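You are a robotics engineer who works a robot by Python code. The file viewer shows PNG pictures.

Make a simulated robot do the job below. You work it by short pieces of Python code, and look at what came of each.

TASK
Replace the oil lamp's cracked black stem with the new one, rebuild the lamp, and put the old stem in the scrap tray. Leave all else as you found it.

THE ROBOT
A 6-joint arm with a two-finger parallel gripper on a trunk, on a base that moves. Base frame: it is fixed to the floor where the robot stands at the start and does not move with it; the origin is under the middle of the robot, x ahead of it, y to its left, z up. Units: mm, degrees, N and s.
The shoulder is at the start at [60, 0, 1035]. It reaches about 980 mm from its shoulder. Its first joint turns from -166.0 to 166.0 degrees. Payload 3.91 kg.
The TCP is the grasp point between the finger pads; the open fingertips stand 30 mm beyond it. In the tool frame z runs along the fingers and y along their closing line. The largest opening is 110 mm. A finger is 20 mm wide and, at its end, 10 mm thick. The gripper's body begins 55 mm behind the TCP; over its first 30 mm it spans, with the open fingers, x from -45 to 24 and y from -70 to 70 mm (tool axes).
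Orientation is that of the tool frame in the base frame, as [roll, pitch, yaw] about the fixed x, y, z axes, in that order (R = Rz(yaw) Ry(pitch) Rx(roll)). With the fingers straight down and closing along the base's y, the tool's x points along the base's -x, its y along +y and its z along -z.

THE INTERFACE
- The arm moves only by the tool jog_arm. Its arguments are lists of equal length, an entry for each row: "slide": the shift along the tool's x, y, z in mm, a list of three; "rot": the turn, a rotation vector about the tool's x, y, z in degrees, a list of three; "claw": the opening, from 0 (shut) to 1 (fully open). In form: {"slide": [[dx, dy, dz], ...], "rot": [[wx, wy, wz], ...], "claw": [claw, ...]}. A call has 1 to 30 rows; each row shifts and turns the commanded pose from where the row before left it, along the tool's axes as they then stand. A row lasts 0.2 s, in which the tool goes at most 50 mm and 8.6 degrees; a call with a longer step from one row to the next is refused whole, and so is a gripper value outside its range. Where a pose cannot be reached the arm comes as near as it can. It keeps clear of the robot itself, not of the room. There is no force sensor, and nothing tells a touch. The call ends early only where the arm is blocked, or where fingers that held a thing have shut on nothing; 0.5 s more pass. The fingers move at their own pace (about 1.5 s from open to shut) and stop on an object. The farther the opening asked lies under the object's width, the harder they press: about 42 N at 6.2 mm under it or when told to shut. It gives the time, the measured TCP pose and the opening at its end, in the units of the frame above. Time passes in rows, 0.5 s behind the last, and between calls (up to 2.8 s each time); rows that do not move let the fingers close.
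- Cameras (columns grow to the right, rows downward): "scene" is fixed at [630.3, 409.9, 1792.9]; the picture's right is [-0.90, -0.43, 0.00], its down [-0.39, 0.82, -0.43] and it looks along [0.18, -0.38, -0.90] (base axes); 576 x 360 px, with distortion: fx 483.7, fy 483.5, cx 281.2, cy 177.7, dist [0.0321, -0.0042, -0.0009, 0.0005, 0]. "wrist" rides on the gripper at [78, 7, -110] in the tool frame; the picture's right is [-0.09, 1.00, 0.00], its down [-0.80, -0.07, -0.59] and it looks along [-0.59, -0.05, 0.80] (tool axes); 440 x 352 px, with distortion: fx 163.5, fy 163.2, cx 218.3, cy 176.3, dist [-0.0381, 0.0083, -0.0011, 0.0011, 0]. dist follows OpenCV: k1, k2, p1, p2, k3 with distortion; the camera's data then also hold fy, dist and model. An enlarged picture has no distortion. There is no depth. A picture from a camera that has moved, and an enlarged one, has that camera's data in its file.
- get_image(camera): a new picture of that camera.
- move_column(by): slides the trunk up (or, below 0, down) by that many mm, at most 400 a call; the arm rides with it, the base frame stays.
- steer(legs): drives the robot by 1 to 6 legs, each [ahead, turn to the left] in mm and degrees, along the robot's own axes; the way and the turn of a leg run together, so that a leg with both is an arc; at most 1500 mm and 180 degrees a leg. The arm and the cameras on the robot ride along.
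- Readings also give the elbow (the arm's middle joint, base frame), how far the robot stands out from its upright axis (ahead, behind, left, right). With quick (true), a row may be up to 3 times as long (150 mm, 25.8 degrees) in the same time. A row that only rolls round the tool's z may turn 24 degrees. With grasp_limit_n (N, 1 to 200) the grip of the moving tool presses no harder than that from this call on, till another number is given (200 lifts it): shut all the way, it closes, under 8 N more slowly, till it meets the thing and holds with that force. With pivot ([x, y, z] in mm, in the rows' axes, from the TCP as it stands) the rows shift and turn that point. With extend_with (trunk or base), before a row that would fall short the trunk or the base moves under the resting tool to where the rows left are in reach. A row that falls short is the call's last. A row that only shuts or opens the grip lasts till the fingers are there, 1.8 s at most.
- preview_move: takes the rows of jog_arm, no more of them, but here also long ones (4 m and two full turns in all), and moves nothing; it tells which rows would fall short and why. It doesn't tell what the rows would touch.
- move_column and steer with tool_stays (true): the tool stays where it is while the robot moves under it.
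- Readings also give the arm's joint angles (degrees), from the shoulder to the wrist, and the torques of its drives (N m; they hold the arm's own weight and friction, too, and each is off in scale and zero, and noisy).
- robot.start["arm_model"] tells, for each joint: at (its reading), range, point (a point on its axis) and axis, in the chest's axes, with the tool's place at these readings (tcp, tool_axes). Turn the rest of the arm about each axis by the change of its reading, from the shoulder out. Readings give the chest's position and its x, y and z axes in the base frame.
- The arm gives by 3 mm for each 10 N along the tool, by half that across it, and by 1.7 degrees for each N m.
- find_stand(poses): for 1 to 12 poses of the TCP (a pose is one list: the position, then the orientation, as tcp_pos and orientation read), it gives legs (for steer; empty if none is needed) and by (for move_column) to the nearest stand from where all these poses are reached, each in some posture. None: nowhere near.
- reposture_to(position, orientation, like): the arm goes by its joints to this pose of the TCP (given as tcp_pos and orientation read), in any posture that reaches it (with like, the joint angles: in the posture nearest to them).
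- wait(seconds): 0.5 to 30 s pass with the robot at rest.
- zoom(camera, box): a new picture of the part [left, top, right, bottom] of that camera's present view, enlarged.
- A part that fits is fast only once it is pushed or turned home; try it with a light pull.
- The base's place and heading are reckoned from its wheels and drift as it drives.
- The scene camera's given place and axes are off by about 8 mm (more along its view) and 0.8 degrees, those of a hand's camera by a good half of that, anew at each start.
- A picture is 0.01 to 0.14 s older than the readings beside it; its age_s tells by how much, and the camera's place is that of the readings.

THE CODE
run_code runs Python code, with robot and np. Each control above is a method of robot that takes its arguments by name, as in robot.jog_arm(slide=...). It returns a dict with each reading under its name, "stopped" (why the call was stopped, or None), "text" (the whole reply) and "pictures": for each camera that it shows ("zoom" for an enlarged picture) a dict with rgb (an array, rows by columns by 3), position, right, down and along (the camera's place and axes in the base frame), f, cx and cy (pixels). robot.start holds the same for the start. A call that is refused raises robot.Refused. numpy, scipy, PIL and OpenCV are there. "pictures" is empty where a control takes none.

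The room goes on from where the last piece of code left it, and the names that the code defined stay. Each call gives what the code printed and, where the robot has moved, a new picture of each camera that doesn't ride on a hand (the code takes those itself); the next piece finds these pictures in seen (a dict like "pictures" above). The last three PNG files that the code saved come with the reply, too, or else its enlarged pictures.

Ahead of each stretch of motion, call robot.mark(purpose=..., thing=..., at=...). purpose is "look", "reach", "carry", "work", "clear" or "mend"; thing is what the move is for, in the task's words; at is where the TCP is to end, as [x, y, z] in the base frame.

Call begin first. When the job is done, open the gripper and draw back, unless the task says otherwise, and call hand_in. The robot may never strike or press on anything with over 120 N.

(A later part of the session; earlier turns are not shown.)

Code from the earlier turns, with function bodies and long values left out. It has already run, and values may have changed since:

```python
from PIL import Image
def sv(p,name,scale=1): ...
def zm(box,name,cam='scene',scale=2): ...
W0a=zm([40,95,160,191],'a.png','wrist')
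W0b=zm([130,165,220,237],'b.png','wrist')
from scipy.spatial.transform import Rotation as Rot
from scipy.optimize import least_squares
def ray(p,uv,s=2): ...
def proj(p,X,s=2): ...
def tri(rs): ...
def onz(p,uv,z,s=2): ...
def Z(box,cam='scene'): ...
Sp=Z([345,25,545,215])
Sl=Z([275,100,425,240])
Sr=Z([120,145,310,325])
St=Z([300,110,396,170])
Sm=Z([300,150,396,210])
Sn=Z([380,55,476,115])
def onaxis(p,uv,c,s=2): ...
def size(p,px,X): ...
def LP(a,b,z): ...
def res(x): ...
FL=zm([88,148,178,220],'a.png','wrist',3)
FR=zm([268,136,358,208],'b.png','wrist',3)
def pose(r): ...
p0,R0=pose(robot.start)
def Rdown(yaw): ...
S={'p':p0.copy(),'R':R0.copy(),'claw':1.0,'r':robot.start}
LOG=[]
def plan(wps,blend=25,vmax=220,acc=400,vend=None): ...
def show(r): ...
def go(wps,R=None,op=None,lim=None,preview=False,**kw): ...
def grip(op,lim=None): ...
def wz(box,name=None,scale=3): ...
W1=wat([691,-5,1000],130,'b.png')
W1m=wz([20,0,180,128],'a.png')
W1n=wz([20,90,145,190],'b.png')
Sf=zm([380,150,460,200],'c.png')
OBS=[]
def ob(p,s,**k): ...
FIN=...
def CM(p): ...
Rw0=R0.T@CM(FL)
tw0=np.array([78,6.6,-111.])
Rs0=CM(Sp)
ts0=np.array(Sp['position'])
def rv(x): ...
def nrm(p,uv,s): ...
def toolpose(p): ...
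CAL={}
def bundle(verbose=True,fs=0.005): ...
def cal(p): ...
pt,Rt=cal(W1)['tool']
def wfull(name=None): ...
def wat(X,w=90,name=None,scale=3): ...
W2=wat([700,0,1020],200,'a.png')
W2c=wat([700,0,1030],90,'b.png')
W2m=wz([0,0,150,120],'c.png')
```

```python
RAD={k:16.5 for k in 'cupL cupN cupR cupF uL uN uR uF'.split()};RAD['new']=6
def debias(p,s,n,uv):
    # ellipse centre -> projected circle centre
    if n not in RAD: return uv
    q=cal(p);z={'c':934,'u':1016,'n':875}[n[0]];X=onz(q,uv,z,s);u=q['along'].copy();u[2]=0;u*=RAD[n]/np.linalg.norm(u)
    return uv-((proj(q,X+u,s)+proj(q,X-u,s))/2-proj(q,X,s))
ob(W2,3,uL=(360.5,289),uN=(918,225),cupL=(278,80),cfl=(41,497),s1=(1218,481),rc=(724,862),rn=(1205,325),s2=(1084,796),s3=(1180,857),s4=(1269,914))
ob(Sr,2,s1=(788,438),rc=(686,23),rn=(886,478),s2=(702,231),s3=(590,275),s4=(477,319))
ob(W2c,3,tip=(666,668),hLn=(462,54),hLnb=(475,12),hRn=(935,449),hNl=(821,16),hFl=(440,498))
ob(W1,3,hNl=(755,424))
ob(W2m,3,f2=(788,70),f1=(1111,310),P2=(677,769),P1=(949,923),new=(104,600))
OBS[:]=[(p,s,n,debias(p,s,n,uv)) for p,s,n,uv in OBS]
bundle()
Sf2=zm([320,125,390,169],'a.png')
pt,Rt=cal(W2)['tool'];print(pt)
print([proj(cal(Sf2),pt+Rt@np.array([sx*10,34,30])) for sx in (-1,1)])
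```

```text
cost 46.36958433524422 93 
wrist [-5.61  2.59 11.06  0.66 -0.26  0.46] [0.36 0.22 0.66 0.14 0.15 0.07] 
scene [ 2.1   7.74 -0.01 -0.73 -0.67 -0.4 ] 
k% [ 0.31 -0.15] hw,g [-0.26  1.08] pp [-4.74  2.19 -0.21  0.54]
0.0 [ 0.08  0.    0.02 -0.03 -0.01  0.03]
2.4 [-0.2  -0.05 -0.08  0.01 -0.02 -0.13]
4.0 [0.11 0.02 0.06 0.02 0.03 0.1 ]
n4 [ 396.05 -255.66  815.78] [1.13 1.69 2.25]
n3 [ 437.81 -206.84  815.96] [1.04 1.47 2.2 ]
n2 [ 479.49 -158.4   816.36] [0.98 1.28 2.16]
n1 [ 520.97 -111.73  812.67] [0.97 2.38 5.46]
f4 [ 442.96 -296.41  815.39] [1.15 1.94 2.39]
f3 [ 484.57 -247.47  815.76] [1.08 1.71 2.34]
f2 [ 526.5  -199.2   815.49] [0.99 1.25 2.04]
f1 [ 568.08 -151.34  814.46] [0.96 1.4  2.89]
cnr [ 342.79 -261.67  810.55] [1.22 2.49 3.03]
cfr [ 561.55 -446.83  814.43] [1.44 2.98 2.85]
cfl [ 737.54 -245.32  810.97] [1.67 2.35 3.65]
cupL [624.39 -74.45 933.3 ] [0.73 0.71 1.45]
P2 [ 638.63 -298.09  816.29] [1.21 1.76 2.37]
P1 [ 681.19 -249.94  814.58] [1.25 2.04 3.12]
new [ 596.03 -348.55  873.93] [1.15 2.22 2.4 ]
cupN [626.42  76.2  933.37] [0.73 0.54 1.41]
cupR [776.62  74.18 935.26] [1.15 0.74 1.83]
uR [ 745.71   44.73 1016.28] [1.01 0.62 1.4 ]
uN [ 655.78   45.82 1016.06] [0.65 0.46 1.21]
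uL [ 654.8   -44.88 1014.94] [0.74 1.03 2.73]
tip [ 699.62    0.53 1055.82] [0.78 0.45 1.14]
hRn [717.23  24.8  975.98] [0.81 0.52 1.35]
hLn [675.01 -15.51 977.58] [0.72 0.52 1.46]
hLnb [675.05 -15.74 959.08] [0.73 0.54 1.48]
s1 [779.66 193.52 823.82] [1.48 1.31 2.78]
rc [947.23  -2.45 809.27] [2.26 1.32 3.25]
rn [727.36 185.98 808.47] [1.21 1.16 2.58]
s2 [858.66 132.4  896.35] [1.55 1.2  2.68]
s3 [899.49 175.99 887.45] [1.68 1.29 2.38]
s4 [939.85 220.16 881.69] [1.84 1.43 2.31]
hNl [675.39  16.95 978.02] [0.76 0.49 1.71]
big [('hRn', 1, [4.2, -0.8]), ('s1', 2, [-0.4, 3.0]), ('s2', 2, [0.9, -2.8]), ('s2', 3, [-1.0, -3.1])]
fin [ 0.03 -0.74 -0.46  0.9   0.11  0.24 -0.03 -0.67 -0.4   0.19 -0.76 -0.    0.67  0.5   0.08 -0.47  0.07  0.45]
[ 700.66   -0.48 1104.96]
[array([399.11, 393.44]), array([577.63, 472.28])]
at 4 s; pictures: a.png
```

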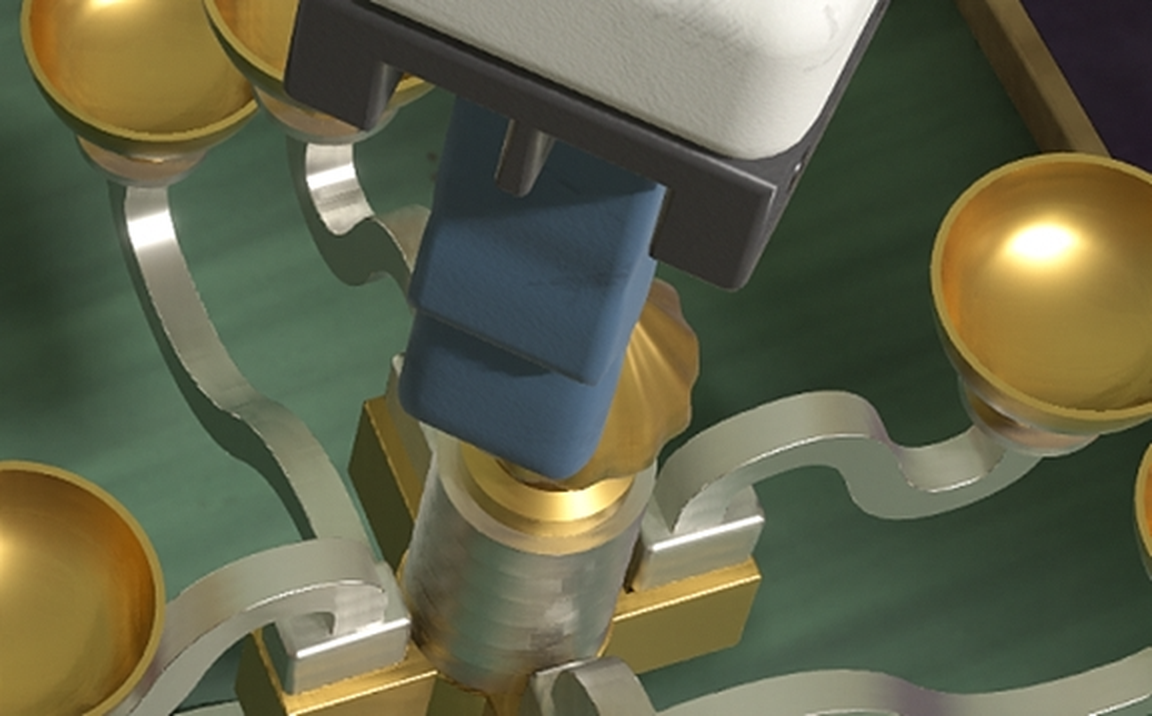

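```python
OBS[:]=[o for o in OBS if not(o[0] is Sr and o[2] in('s2','s3','s4')) and not(o[0] is W1 and o[2]=='hRn')]
ob(Sr,2,s2=(590,275),s3=(477,319),s4=(361,364))
bundle()
for w in (FL,W1,W2): print(w['cmd'][1].T@(w['position']-w['cmd'][0]), np.degrees(Rot.from_matrix(w['cmd'][1].T@CM(w)@Rw0.T).as_rotvec()))
pt,Rt=cal(W2)['tool'];X=CAL['X']
ax=((X['uR']+X['uL'])/2+X['tip'])/2;d=ax-pt;print('ax',ax,'d',d)
A=S['p'][:2]+d[:2];zf=X['tip'][2]-1
assert np.abs(d[:2]).max()<2
robot.mark(purpose='reach',thing='finial',at=[*A,zf])
go([[*A,zf]],vmax=100)
W3=wat([700,0,1020],130,'a.png')
grip(0,20)
robot.mark(purpose='work',thing='finial',at=[*A,zf+6])
go([[*A,zf+6]],vmax=20)
W4=wat([700,0,1026],130,'b.png');zm([300,130,420,235],'c.png')
```

```text
cost 23.406934928506182 91 
wrist [-5.44  2.64 10.99  0.76 -0.22  0.48] [0.36 0.22 0.66 0.14 0.15 0.07] 
scene [ 5.05  7.2  -1.62 -0.76 -0.55 -0.54] 
k% [ 0.44 -0.13] hw,g [-0.24  1.09] pp [-3.72 -0.21 -0.87 -0.56]
0.0 [ 0.05 -0.03  0.1  -0.   -0.01  0.01]
2.4 [-0.2  -0.02 -0.22  0.01 -0.01 -0.15]
4.0 [ 0.13  0.02  0.11 -0.    0.    0.18]
n4 [ 396.29 -255.15  816.6 ] [1.12 1.69 2.21]
n3 [ 437.99 -206.43  816.74] [1.04 1.47 2.16]
n2 [ 479.61 -158.06  817.12] [0.98 1.27 2.12]
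n1 [ 521.03 -111.27  813.88] [0.97 2.33 5.35]
f4 [ 443.21 -295.85  816.09] [1.14 1.95 2.35]
f3 [ 484.75 -246.96  816.46] [1.08 1.71 2.31]
f2 [ 526.57 -198.55  816.3 ] [0.99 1.24 2.  ]
f1 [ 568.13 -150.82  815.19] [0.97 1.4  2.86]
cnr [ 343.14 -261.79  810.83] [1.22 2.52 3.02]
cfr [ 561.8  -445.82  815.  ] [1.45 2.97 2.82]
cfl [ 737.1  -244.13  812.27] [1.67 2.31 3.58]
cupL [624.41 -74.26 933.48] [0.74 0.71 1.44]
P2 [ 638.52 -297.07  817.12] [1.22 1.74 2.33]
P1 [ 680.89 -248.66  815.9 ] [1.26 2.   3.05]
new [ 596.08 -347.2   874.88] [1.16 2.21 2.36]
cupN [626.41  76.13 933.54] [0.73 0.54 1.4 ]
cupR [776.37  74.23 935.31] [1.15 0.74 1.83]
uR [ 745.86   44.76 1015.92] [1.   0.61 1.4 ]
uN [ 655.92   45.89 1015.9 ] [0.65 0.46 1.21]
uL [ 655.02  -45.19 1013.69] [0.74 1.01 2.65]
tip [ 700.05    0.48 1055.12] [0.78 0.45 1.13]
hRn [717.46  24.98 975.56] [0.81 0.52 1.34]
hLn [675.2  -15.5  977.14] [0.72 0.52 1.47]
hLnb [675.21 -15.7  958.78] [0.73 0.54 1.48]
s1 [779.25 193.28 824.23] [1.34 1.23 2.55]
rc [946.19  -2.07 810.03] [2.23 1.31 3.19]
rn [727.22 185.79 809.18] [1.14 1.12 2.46]
s2 [915.71 160.32 824.44] [1.84 1.29 2.65]
s3 [956.91 208.46 824.07] [2.01 1.49 2.68]
s4 [998.37 256.89 824.18] [2.22 1.72 2.76]
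hNl [675.58  17.02 977.79] [0.76 0.49 1.71]
big []
fin [-0.04 -0.75 -0.5   0.98  0.11  0.14  0.09 -0.74 -0.36  0.24 -0.98  0.    0.67  0.46  0.18 -0.55  0.1   0.43]
[  77.3    6.2 -112.6] [0. 0. 0.]
[  78.33    5.56 -112.7 ] [-0.    0.09 -0.15]
[  79.38    5.29 -111.6 ] [-0.08 -0.17  0.23]
ax [ 700.24    0.13 1034.97] d [ -0.44   0.61 -70.05]
t 5.2 stop None tcp [700.3, -0.1, 1054.8] cmd [ 699.86    0.61 1054.12] ori [180.0, 0.0, 179.0] open 50.3 
  tq [0.32, -28.88, 0.89, -10.42, 0.08, 0.01, 0.05] chest [-0.3, -0.9, 1035.0]
t 7.7 stop None tcp [699.9, -0.4, 1054.7] cmd [ 699.86    0.61 1054.12] ori [180.0, -0.1, 179.0] open 26.5 
  tq [0.27, -28.05, 0.99, -10.88, -0.02, -0.04, 0.09] chest [-0.3, -0.9, 1035.0]
t 8.3 stop None tcp [700.0, -0.4, 1054.7] cmd [ 699.86    0.61 1060.12] ori [180.0, -0.3, 179.1] open 26.5 
  tq [0.51, -37.6, 0.96, -17.08, 0.01, -0.3, 0.07] chest [1.5, 0.3, 1035.1]
at 8 s; pictures: scene, a.png, b.png, c.png
```

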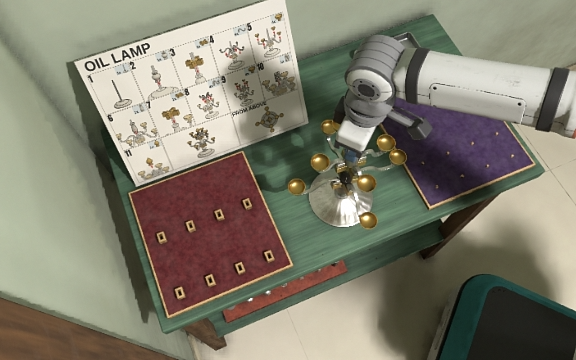

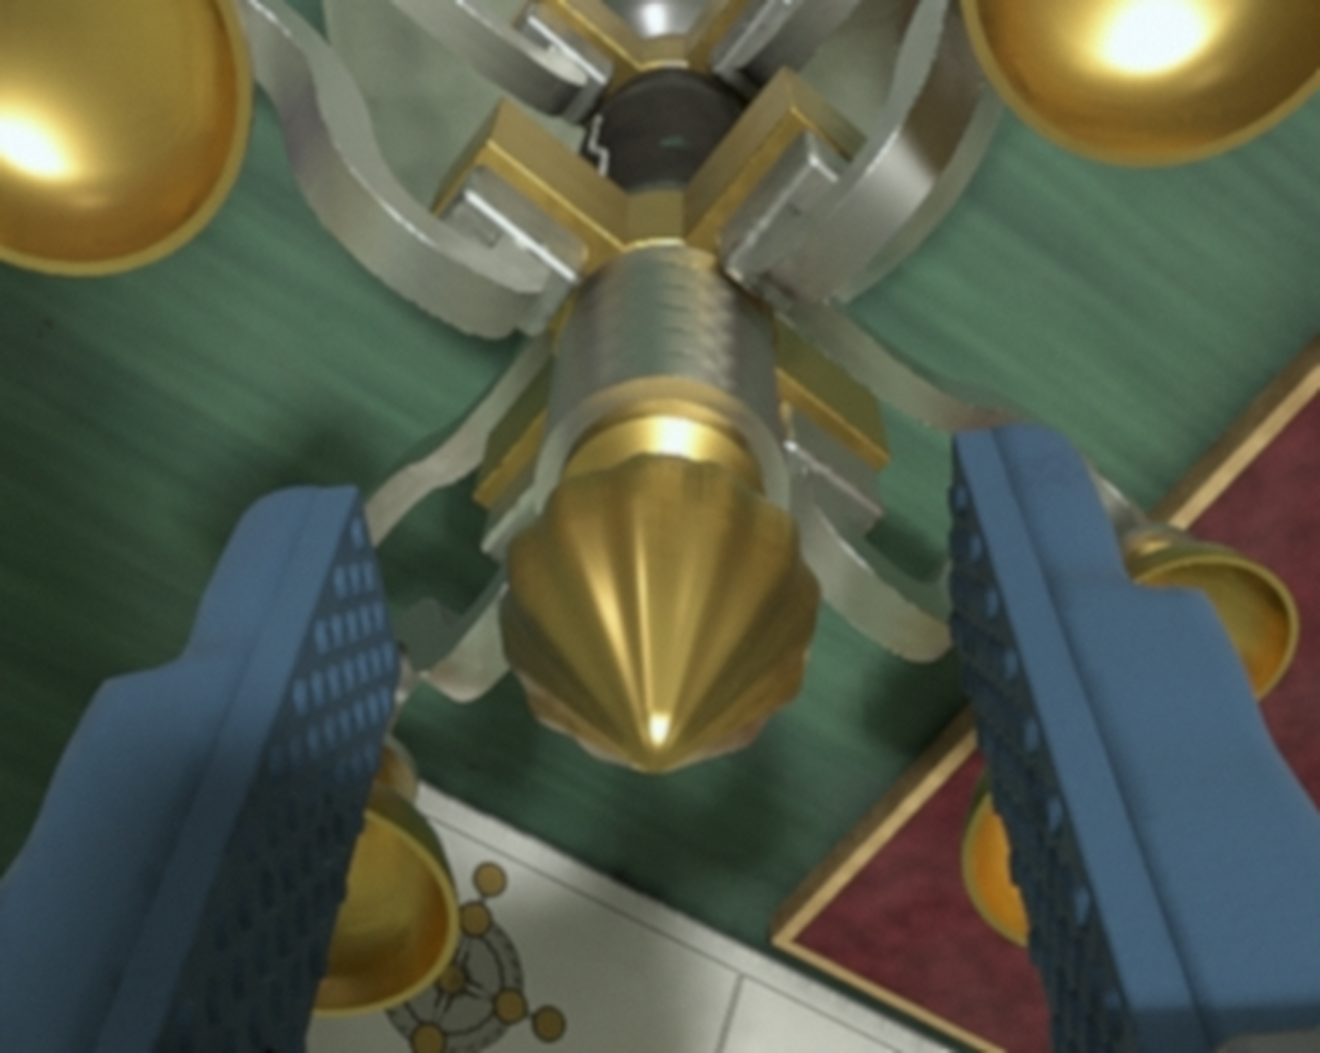

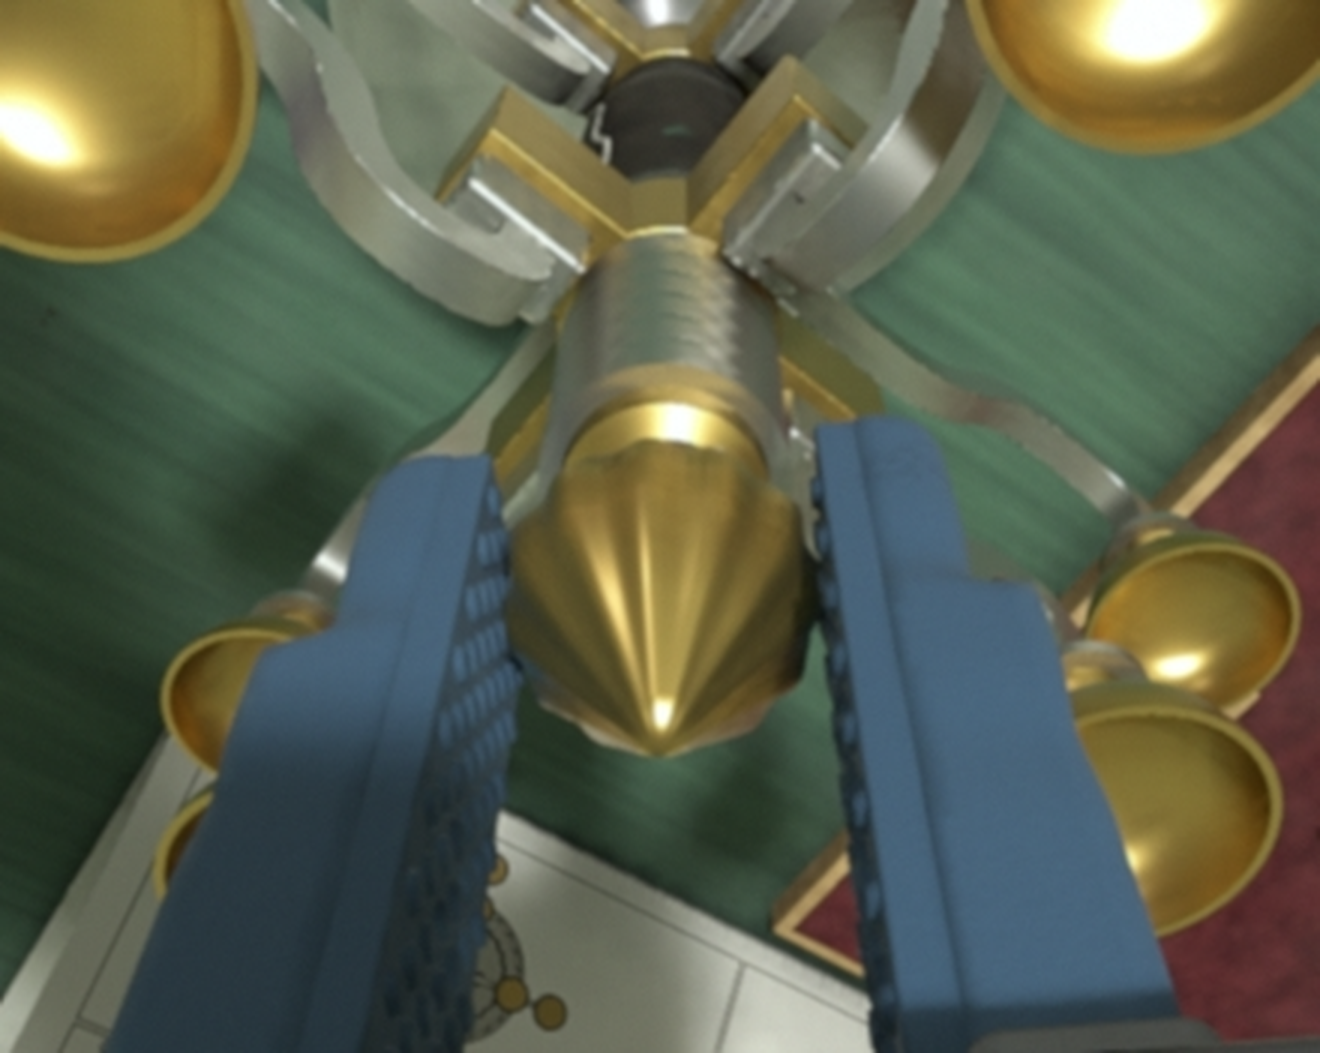

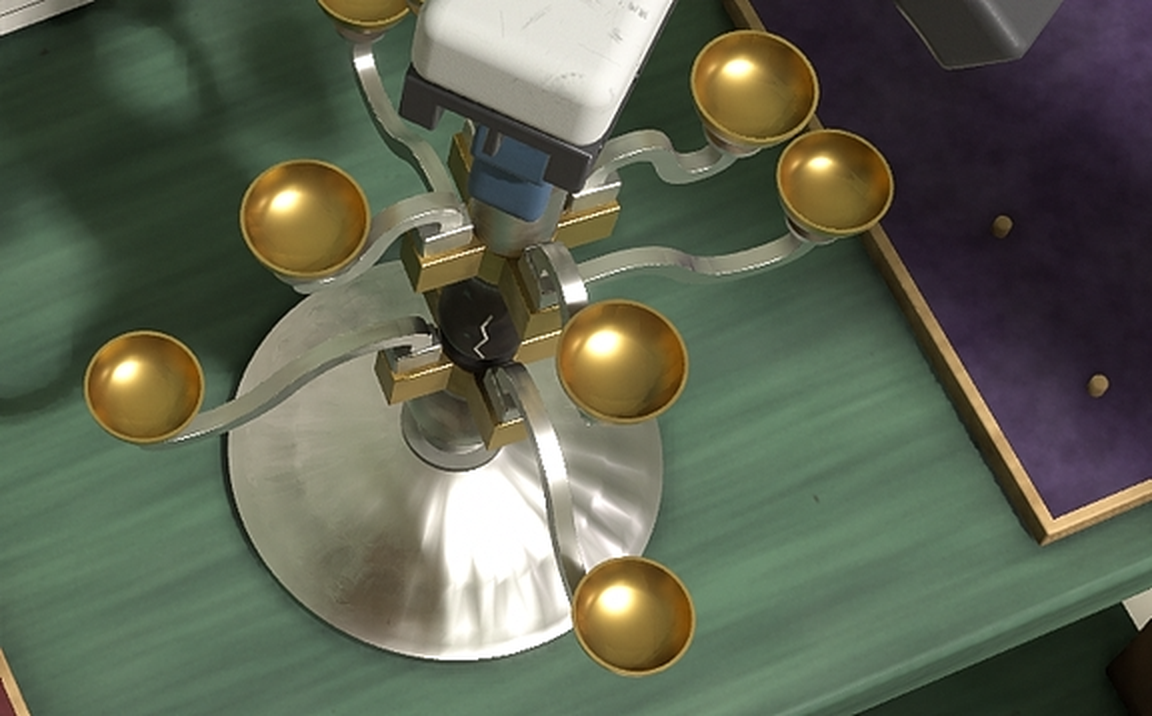

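```python
ims=[]
for b in ([140,153,172,173],[120,108,152,128],[152,100,184,120],[98,72,130,92]):
    ims.append(Z(b)['rgb'][:358])
Image.fromarray(np.vstack([np.hstack(ims[:2]),np.hstack(ims[2:])])).save('a.png')
zm([170,100,315,170],'b.png')
Sl2=Z([275,100,425,240])
Image.fromarray((Sl2['rgb']//2+Sl['rgb']//2)).resize((1152,716)).save('c.png')
print(S['r']['text'])
```

```text
clock: 8.3
tcp_pos: [700.0, -0.4, 1054.7]
orientation: [180.0, -0.3, 179.1]
opening: 26.5
joint angles: [0.0, 37.6, 0.0, 68.8, 0.0, 73.8, 1.0]
joint torques: [0.51, -37.6, 0.96, -17.08, 0.01, -0.3, 0.07]
elbow: [336.4, -1.1, 1331.5]
joints allow a turn about the tool's z of: [170.0, -170.0]
trunk travel left (down, up): [-460.0, 150.0]
robot x, y, heading: [1.2, -1.6, -0.1]
stands out: [746.0, 260.0, 263.0, 263.0]
chest position: [1.5, 0.3, 1035.1]
chest axes: [[1.0, 0.0, -0.001], [0.0, 1.0, 0.0], [0.001, 0.0, 1.0]]
at 8 s; pictures: a.png, b.png, c.png
```

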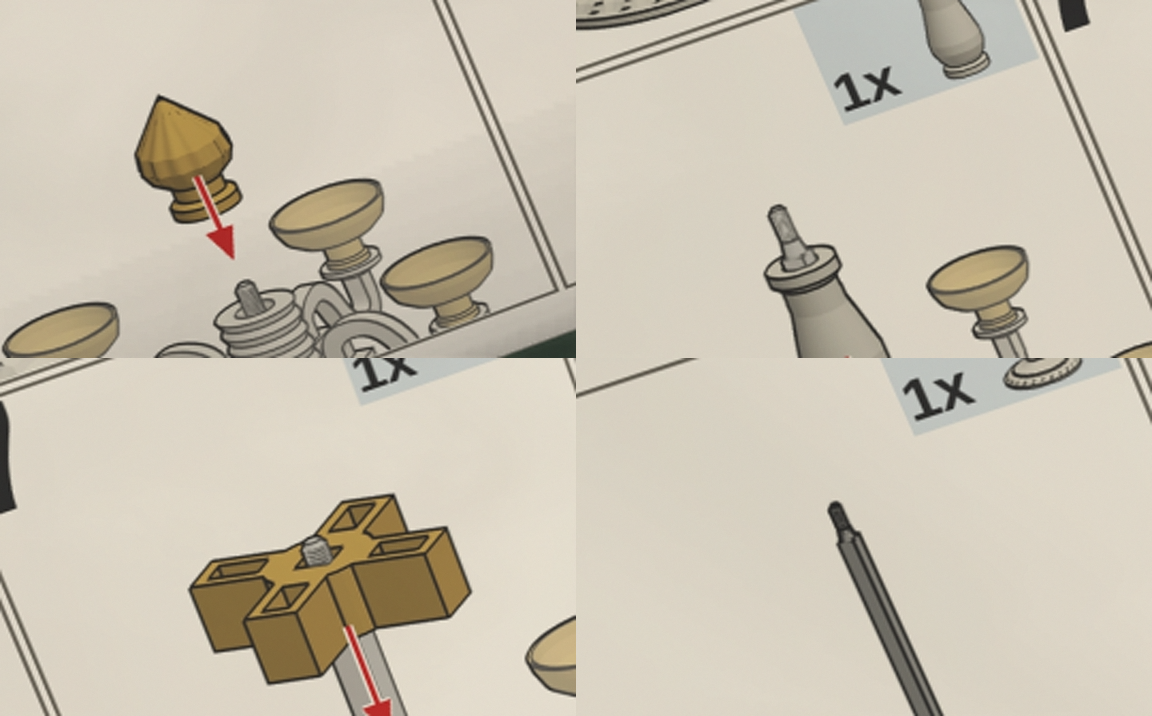

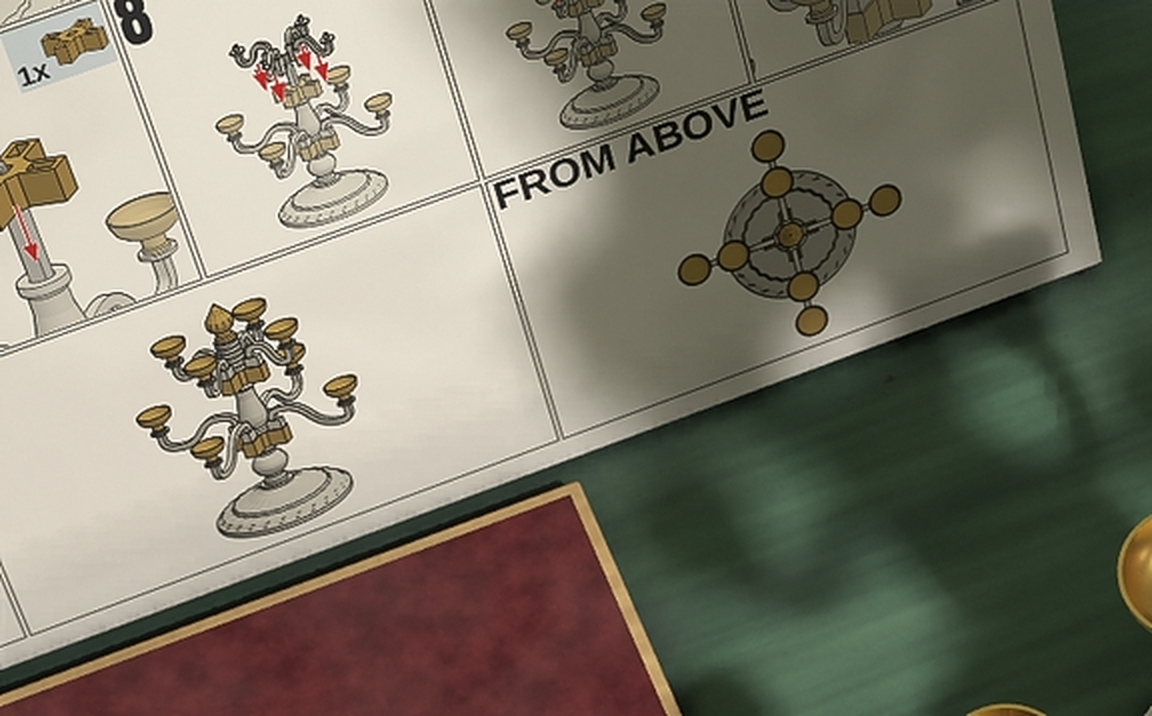

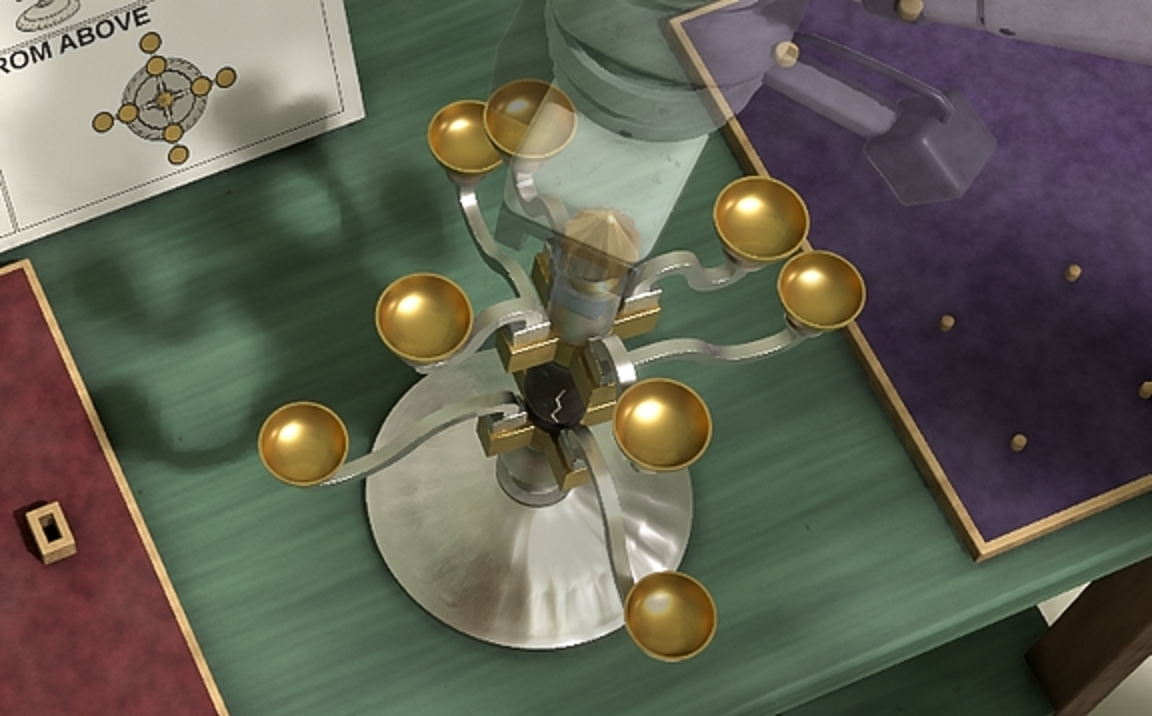

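```python
S['yaw']=-0.8
def roll(deg,step=20,pre=None,op=None,lim=None):
    n=int(np.ceil(abs(deg)/step));sl=[[0,0,0]]*n;ro=[[0,0,-deg/n]]*n
    if pre: sl=[[0,0,-pre]]+sl;ro=[[0,0,0]]+ro
    cl=S['claw'] if op is None else op/110
    a=dict(slide=sl,rot=ro,claw=[cl]*len(sl))
    if lim is not None:a['grasp_limit_n']=lim
    r=robot.jog_arm(**a)
    S['yaw']+=deg;S.update(p=S['p']+[0,0,pre or 0],R=Rdown(S['yaw']),r=r,claw=cl);LOG.append((S['p'].copy(),S['R'],r));show(r);print('  yaw cmd',S['yaw'],'j7',r['joint angles'][6])
    if r['stopped']: print(r['text']); raise RuntimeError('stopped')
def blend(name='c.png'):
    z=Z([275,100,425,240]);Image.fromarray((z['rgb']//2+Sl['rgb']//2)).resize((1152,716),Image.LANCZOS).save(name)
robot.mark(purpose='work',thing='finial',at=[*A,zf+2])
roll(25,step=9,pre=-4)
wz([140,100,290,220],'b.png');blend()
```

```text
t 9.5 stop None tcp [700.0, -0.4, 1054.8] cmd [ 699.86    0.61 1056.12] ori [-180.0, -0.1, -156.0] open 26.5 
  tq [-1.43, -33.09, 0.81, -13.72, 0.55, -0.24, 0.09] chest [1.0, 0.1, 1035.4]
  yaw cmd 24.2 j7 -23.9
at 9 s; pictures: scene, b.png, c.png
```

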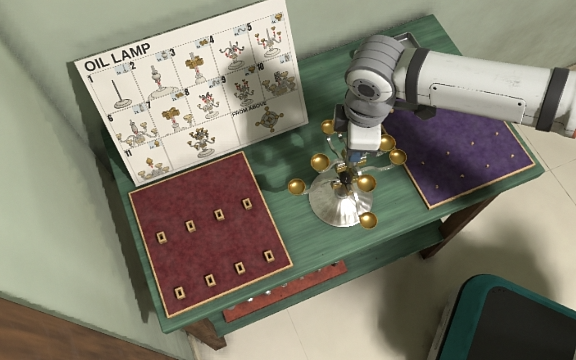

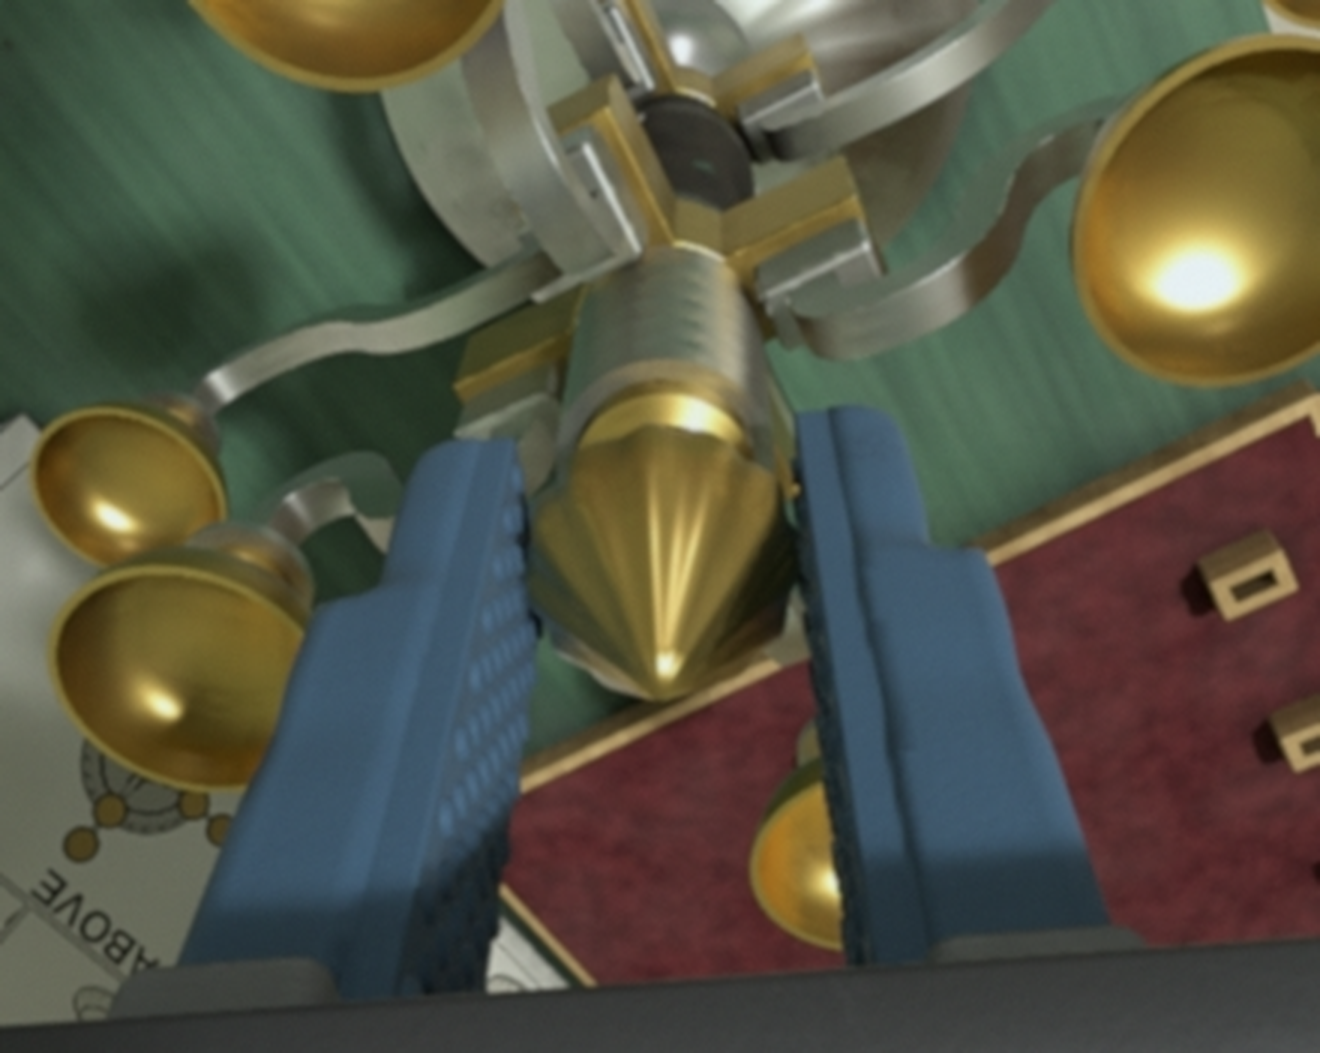

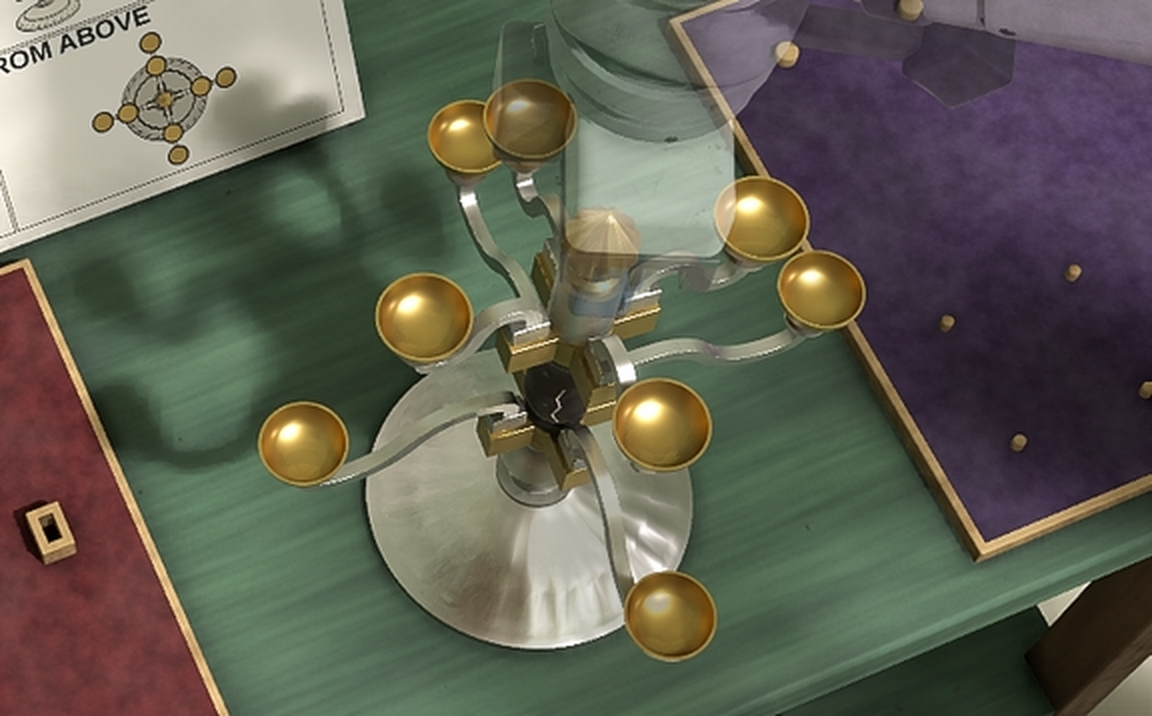

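```python
robot.mark(purpose='work',thing='finial',at=[*A,zf+2])
roll(140,step=20)
wz([140,100,290,220],'b.png');blend();zm([320,125,390,169],'a.png');print(S['r']['text'])
```

```text
t 11.3 stop None tcp [700.3, -0.4, 1055.2] cmd [ 699.86    0.61 1056.12] ori [180.0, 0.1, -15.6] open 26.5 
  tq [-1.52, -32.91, 0.9, -13.56, 0.78, -0.15, 0.02] chest [1.0, 0.1, 1035.4]
  yaw cmd 164.2 j7 -164.2
clock: 11.3
tcp_pos: [700.3, -0.4, 1055.2]
orientation: [180.0, 0.1, -15.6]
opening: 26.5
joint angles: [-0.1, 37.6, 0.0, 68.8, -0.1, 73.6, -164.2]
joint torques: [-1.52, -32.91, 0.9, -13.56, 0.78, -0.15, 0.02]
elbow: [336.4, -1.1, 1331.5]
joints allow a turn about the tool's z of: [330.0, 0.0]
trunk travel left (down, up): [-460.0, 150.0]
robot x, y, heading: [1.2, -1.6, -0.1]
stands out: [800.0, 260.0, 263.0, 263.0]
chest position: [1.0, 0.1, 1035.4]
chest axes: [[1.0, 0.0, -0.0005], [0.0, 1.0, 0.0003], [0.0005, -0.0003, 1.0]]
at 11 s; pictures: scene, b.png, c.png, a.png
```

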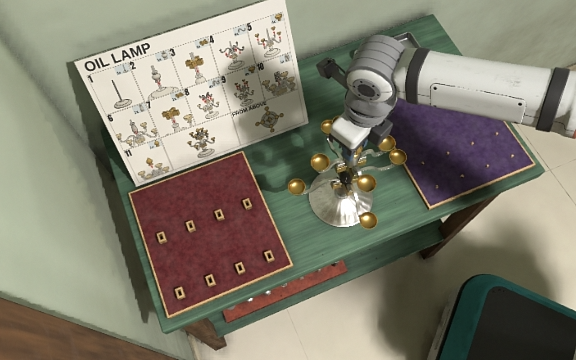

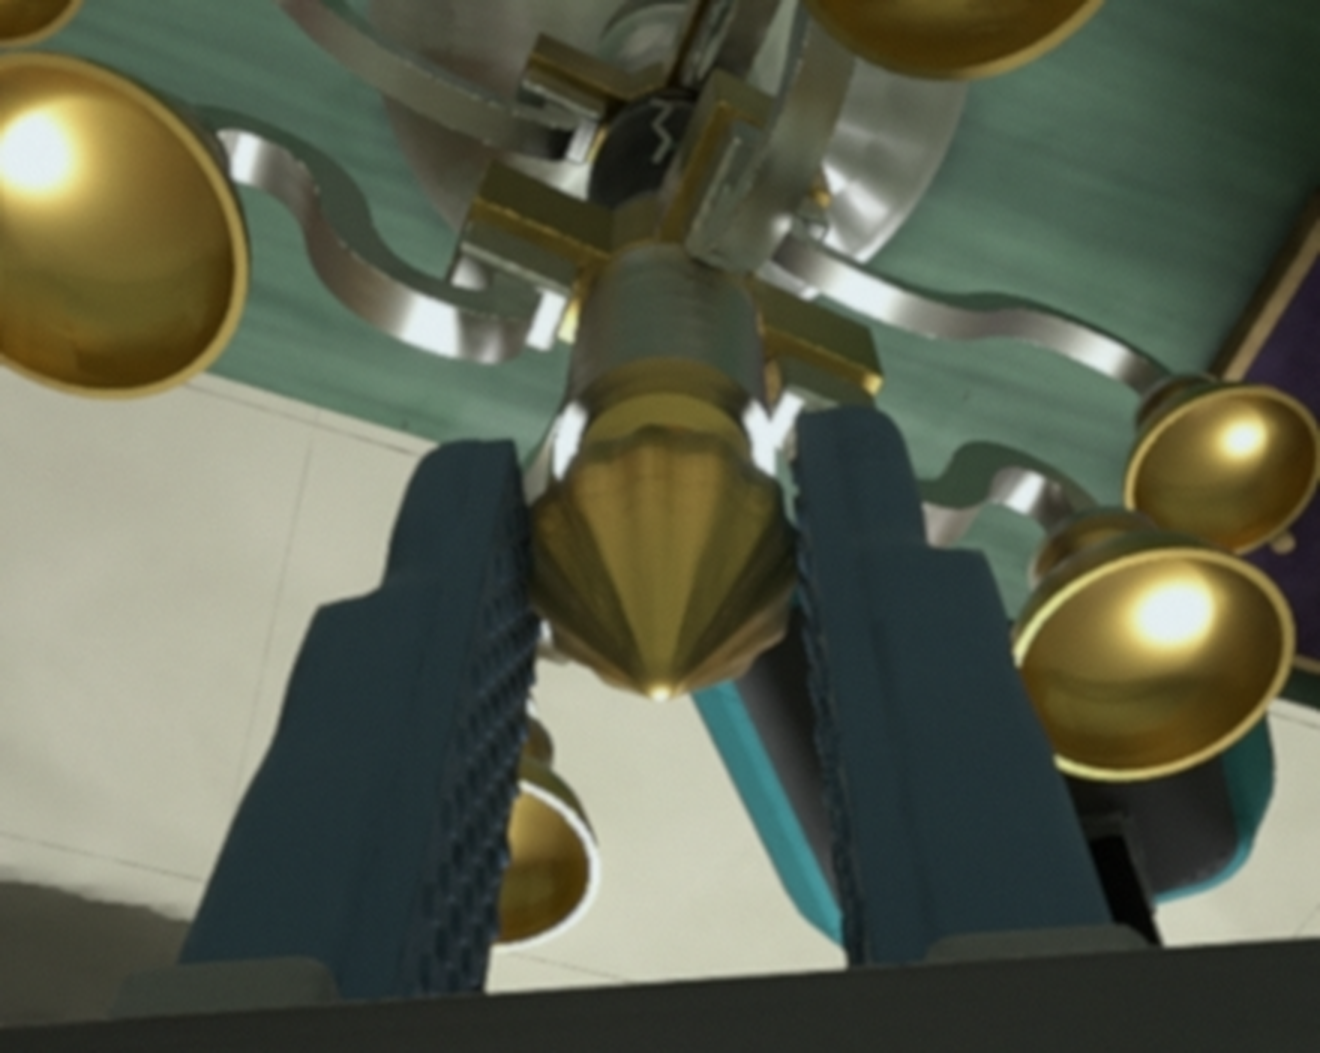

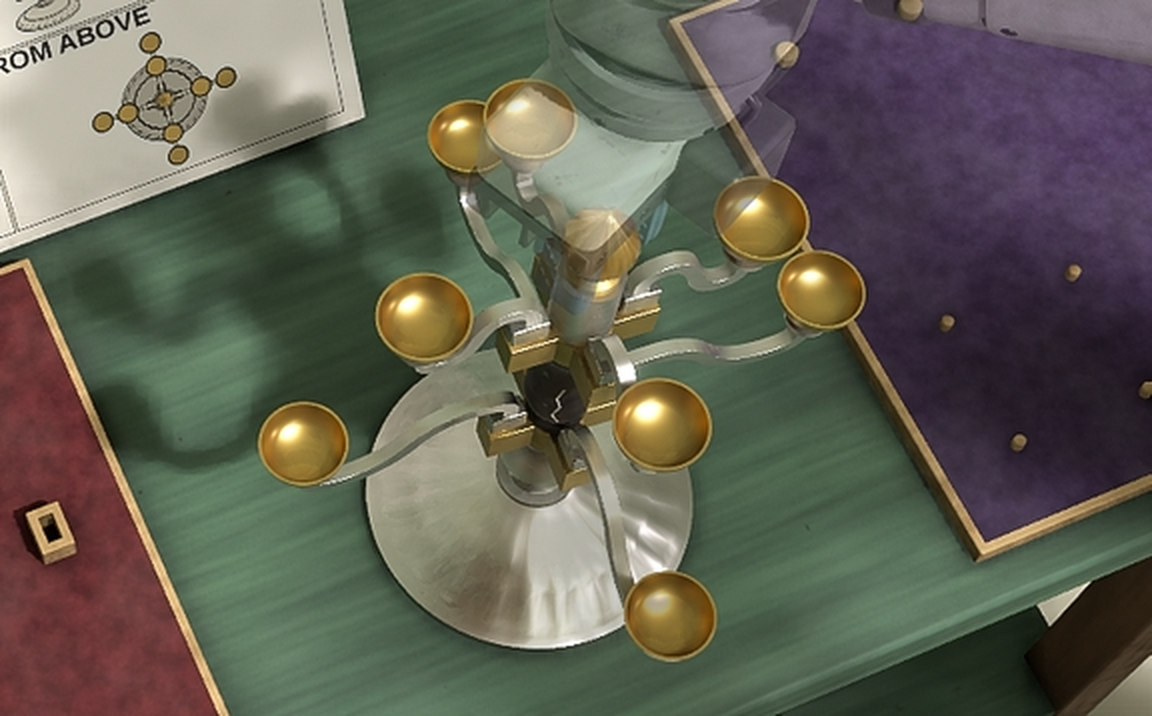

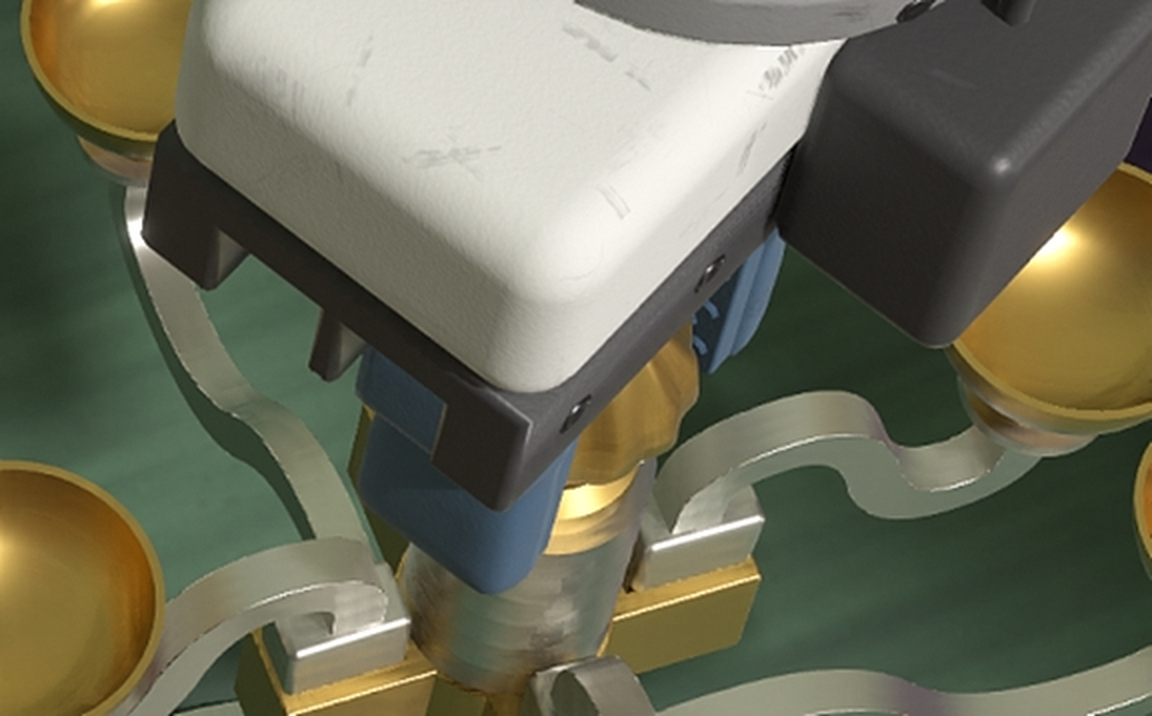

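```python
def seq(items,lim=None):
    """items: ('z',dz) ('o',opening) ('r',deg,step)"""
    sl=[];ro=[];cl=[];c=S['claw'];dz=0;dy=0
    for it in items:
        if it[0]=='z': sl.append([0,0,-it[1]]);ro.append([0,0,0]);cl.append(c);dz+=it[1]
        if it[0]=='o': c=it[1]/110;sl.append([0,0,0]);ro.append([0,0,0]);cl.append(c)
        if it[0]=='r':
            n=int(np.ceil(abs(it[1])/it[2]));sl+=[[0,0,0]]*n;ro+=[[0,0,-it[1]/n]]*n;cl+=[c]*n;dy+=it[1]
    a=dict(slide=sl,rot=ro,claw=cl)
    if lim is not None:a['grasp_limit_n']=lim
    r=robot.jog_arm(**a)
    S['yaw']+=dy;S.update(p=S['p']+[0,0,dz],R=Rdown(S['yaw']),r=r,claw=c);LOG.append((S['p'].copy(),S['R'],r));show(r);print('  yaw cmd',S['yaw'],'j7',r['joint angles'][6])
    if r['stopped']: print(r['text']); raise RuntimeError('stopped')
W5=wz([95,45,345,245],'a.png')
robot.mark(purpose='work',thing='finial',at=[*A,zf+3])
seq([('z',-1.5),('o',38),('r',-330,23.9)])
seq([('o',0),('z',2.5),('r',330,23.9)])
wz([140,100,290,220],'b.png');blend()
```

```text
t 15.0 stop None tcp [700.5, 0.1, 1054.5] cmd [ 699.86    0.61 1054.62] ori [-179.9, 0.2, 14.2] open 37.4 
  tq [-0.24, -29.33, 1.16, -10.29, 0.01, 0.02, 0.01] chest [-0.7, 1.5, 1035.0]
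  yaw cmd -165.8 j7 165.9
t 19.5 stop None tcp [700.0, 0.0, 1056.5] cmd [ 699.86    0.61 1057.12] ori [-179.9, 0.1, -15.4] open 26.4 
  tq [-1.52, -32.93, 0.93, -13.54, 0.69, -0.2, -0.06] chest [-0.5, 1.3, 1035.0]
  yaw cmd 164.2 j7 -164.6
at 20 s; pictures: scene, a.png, b.png, c.png
```

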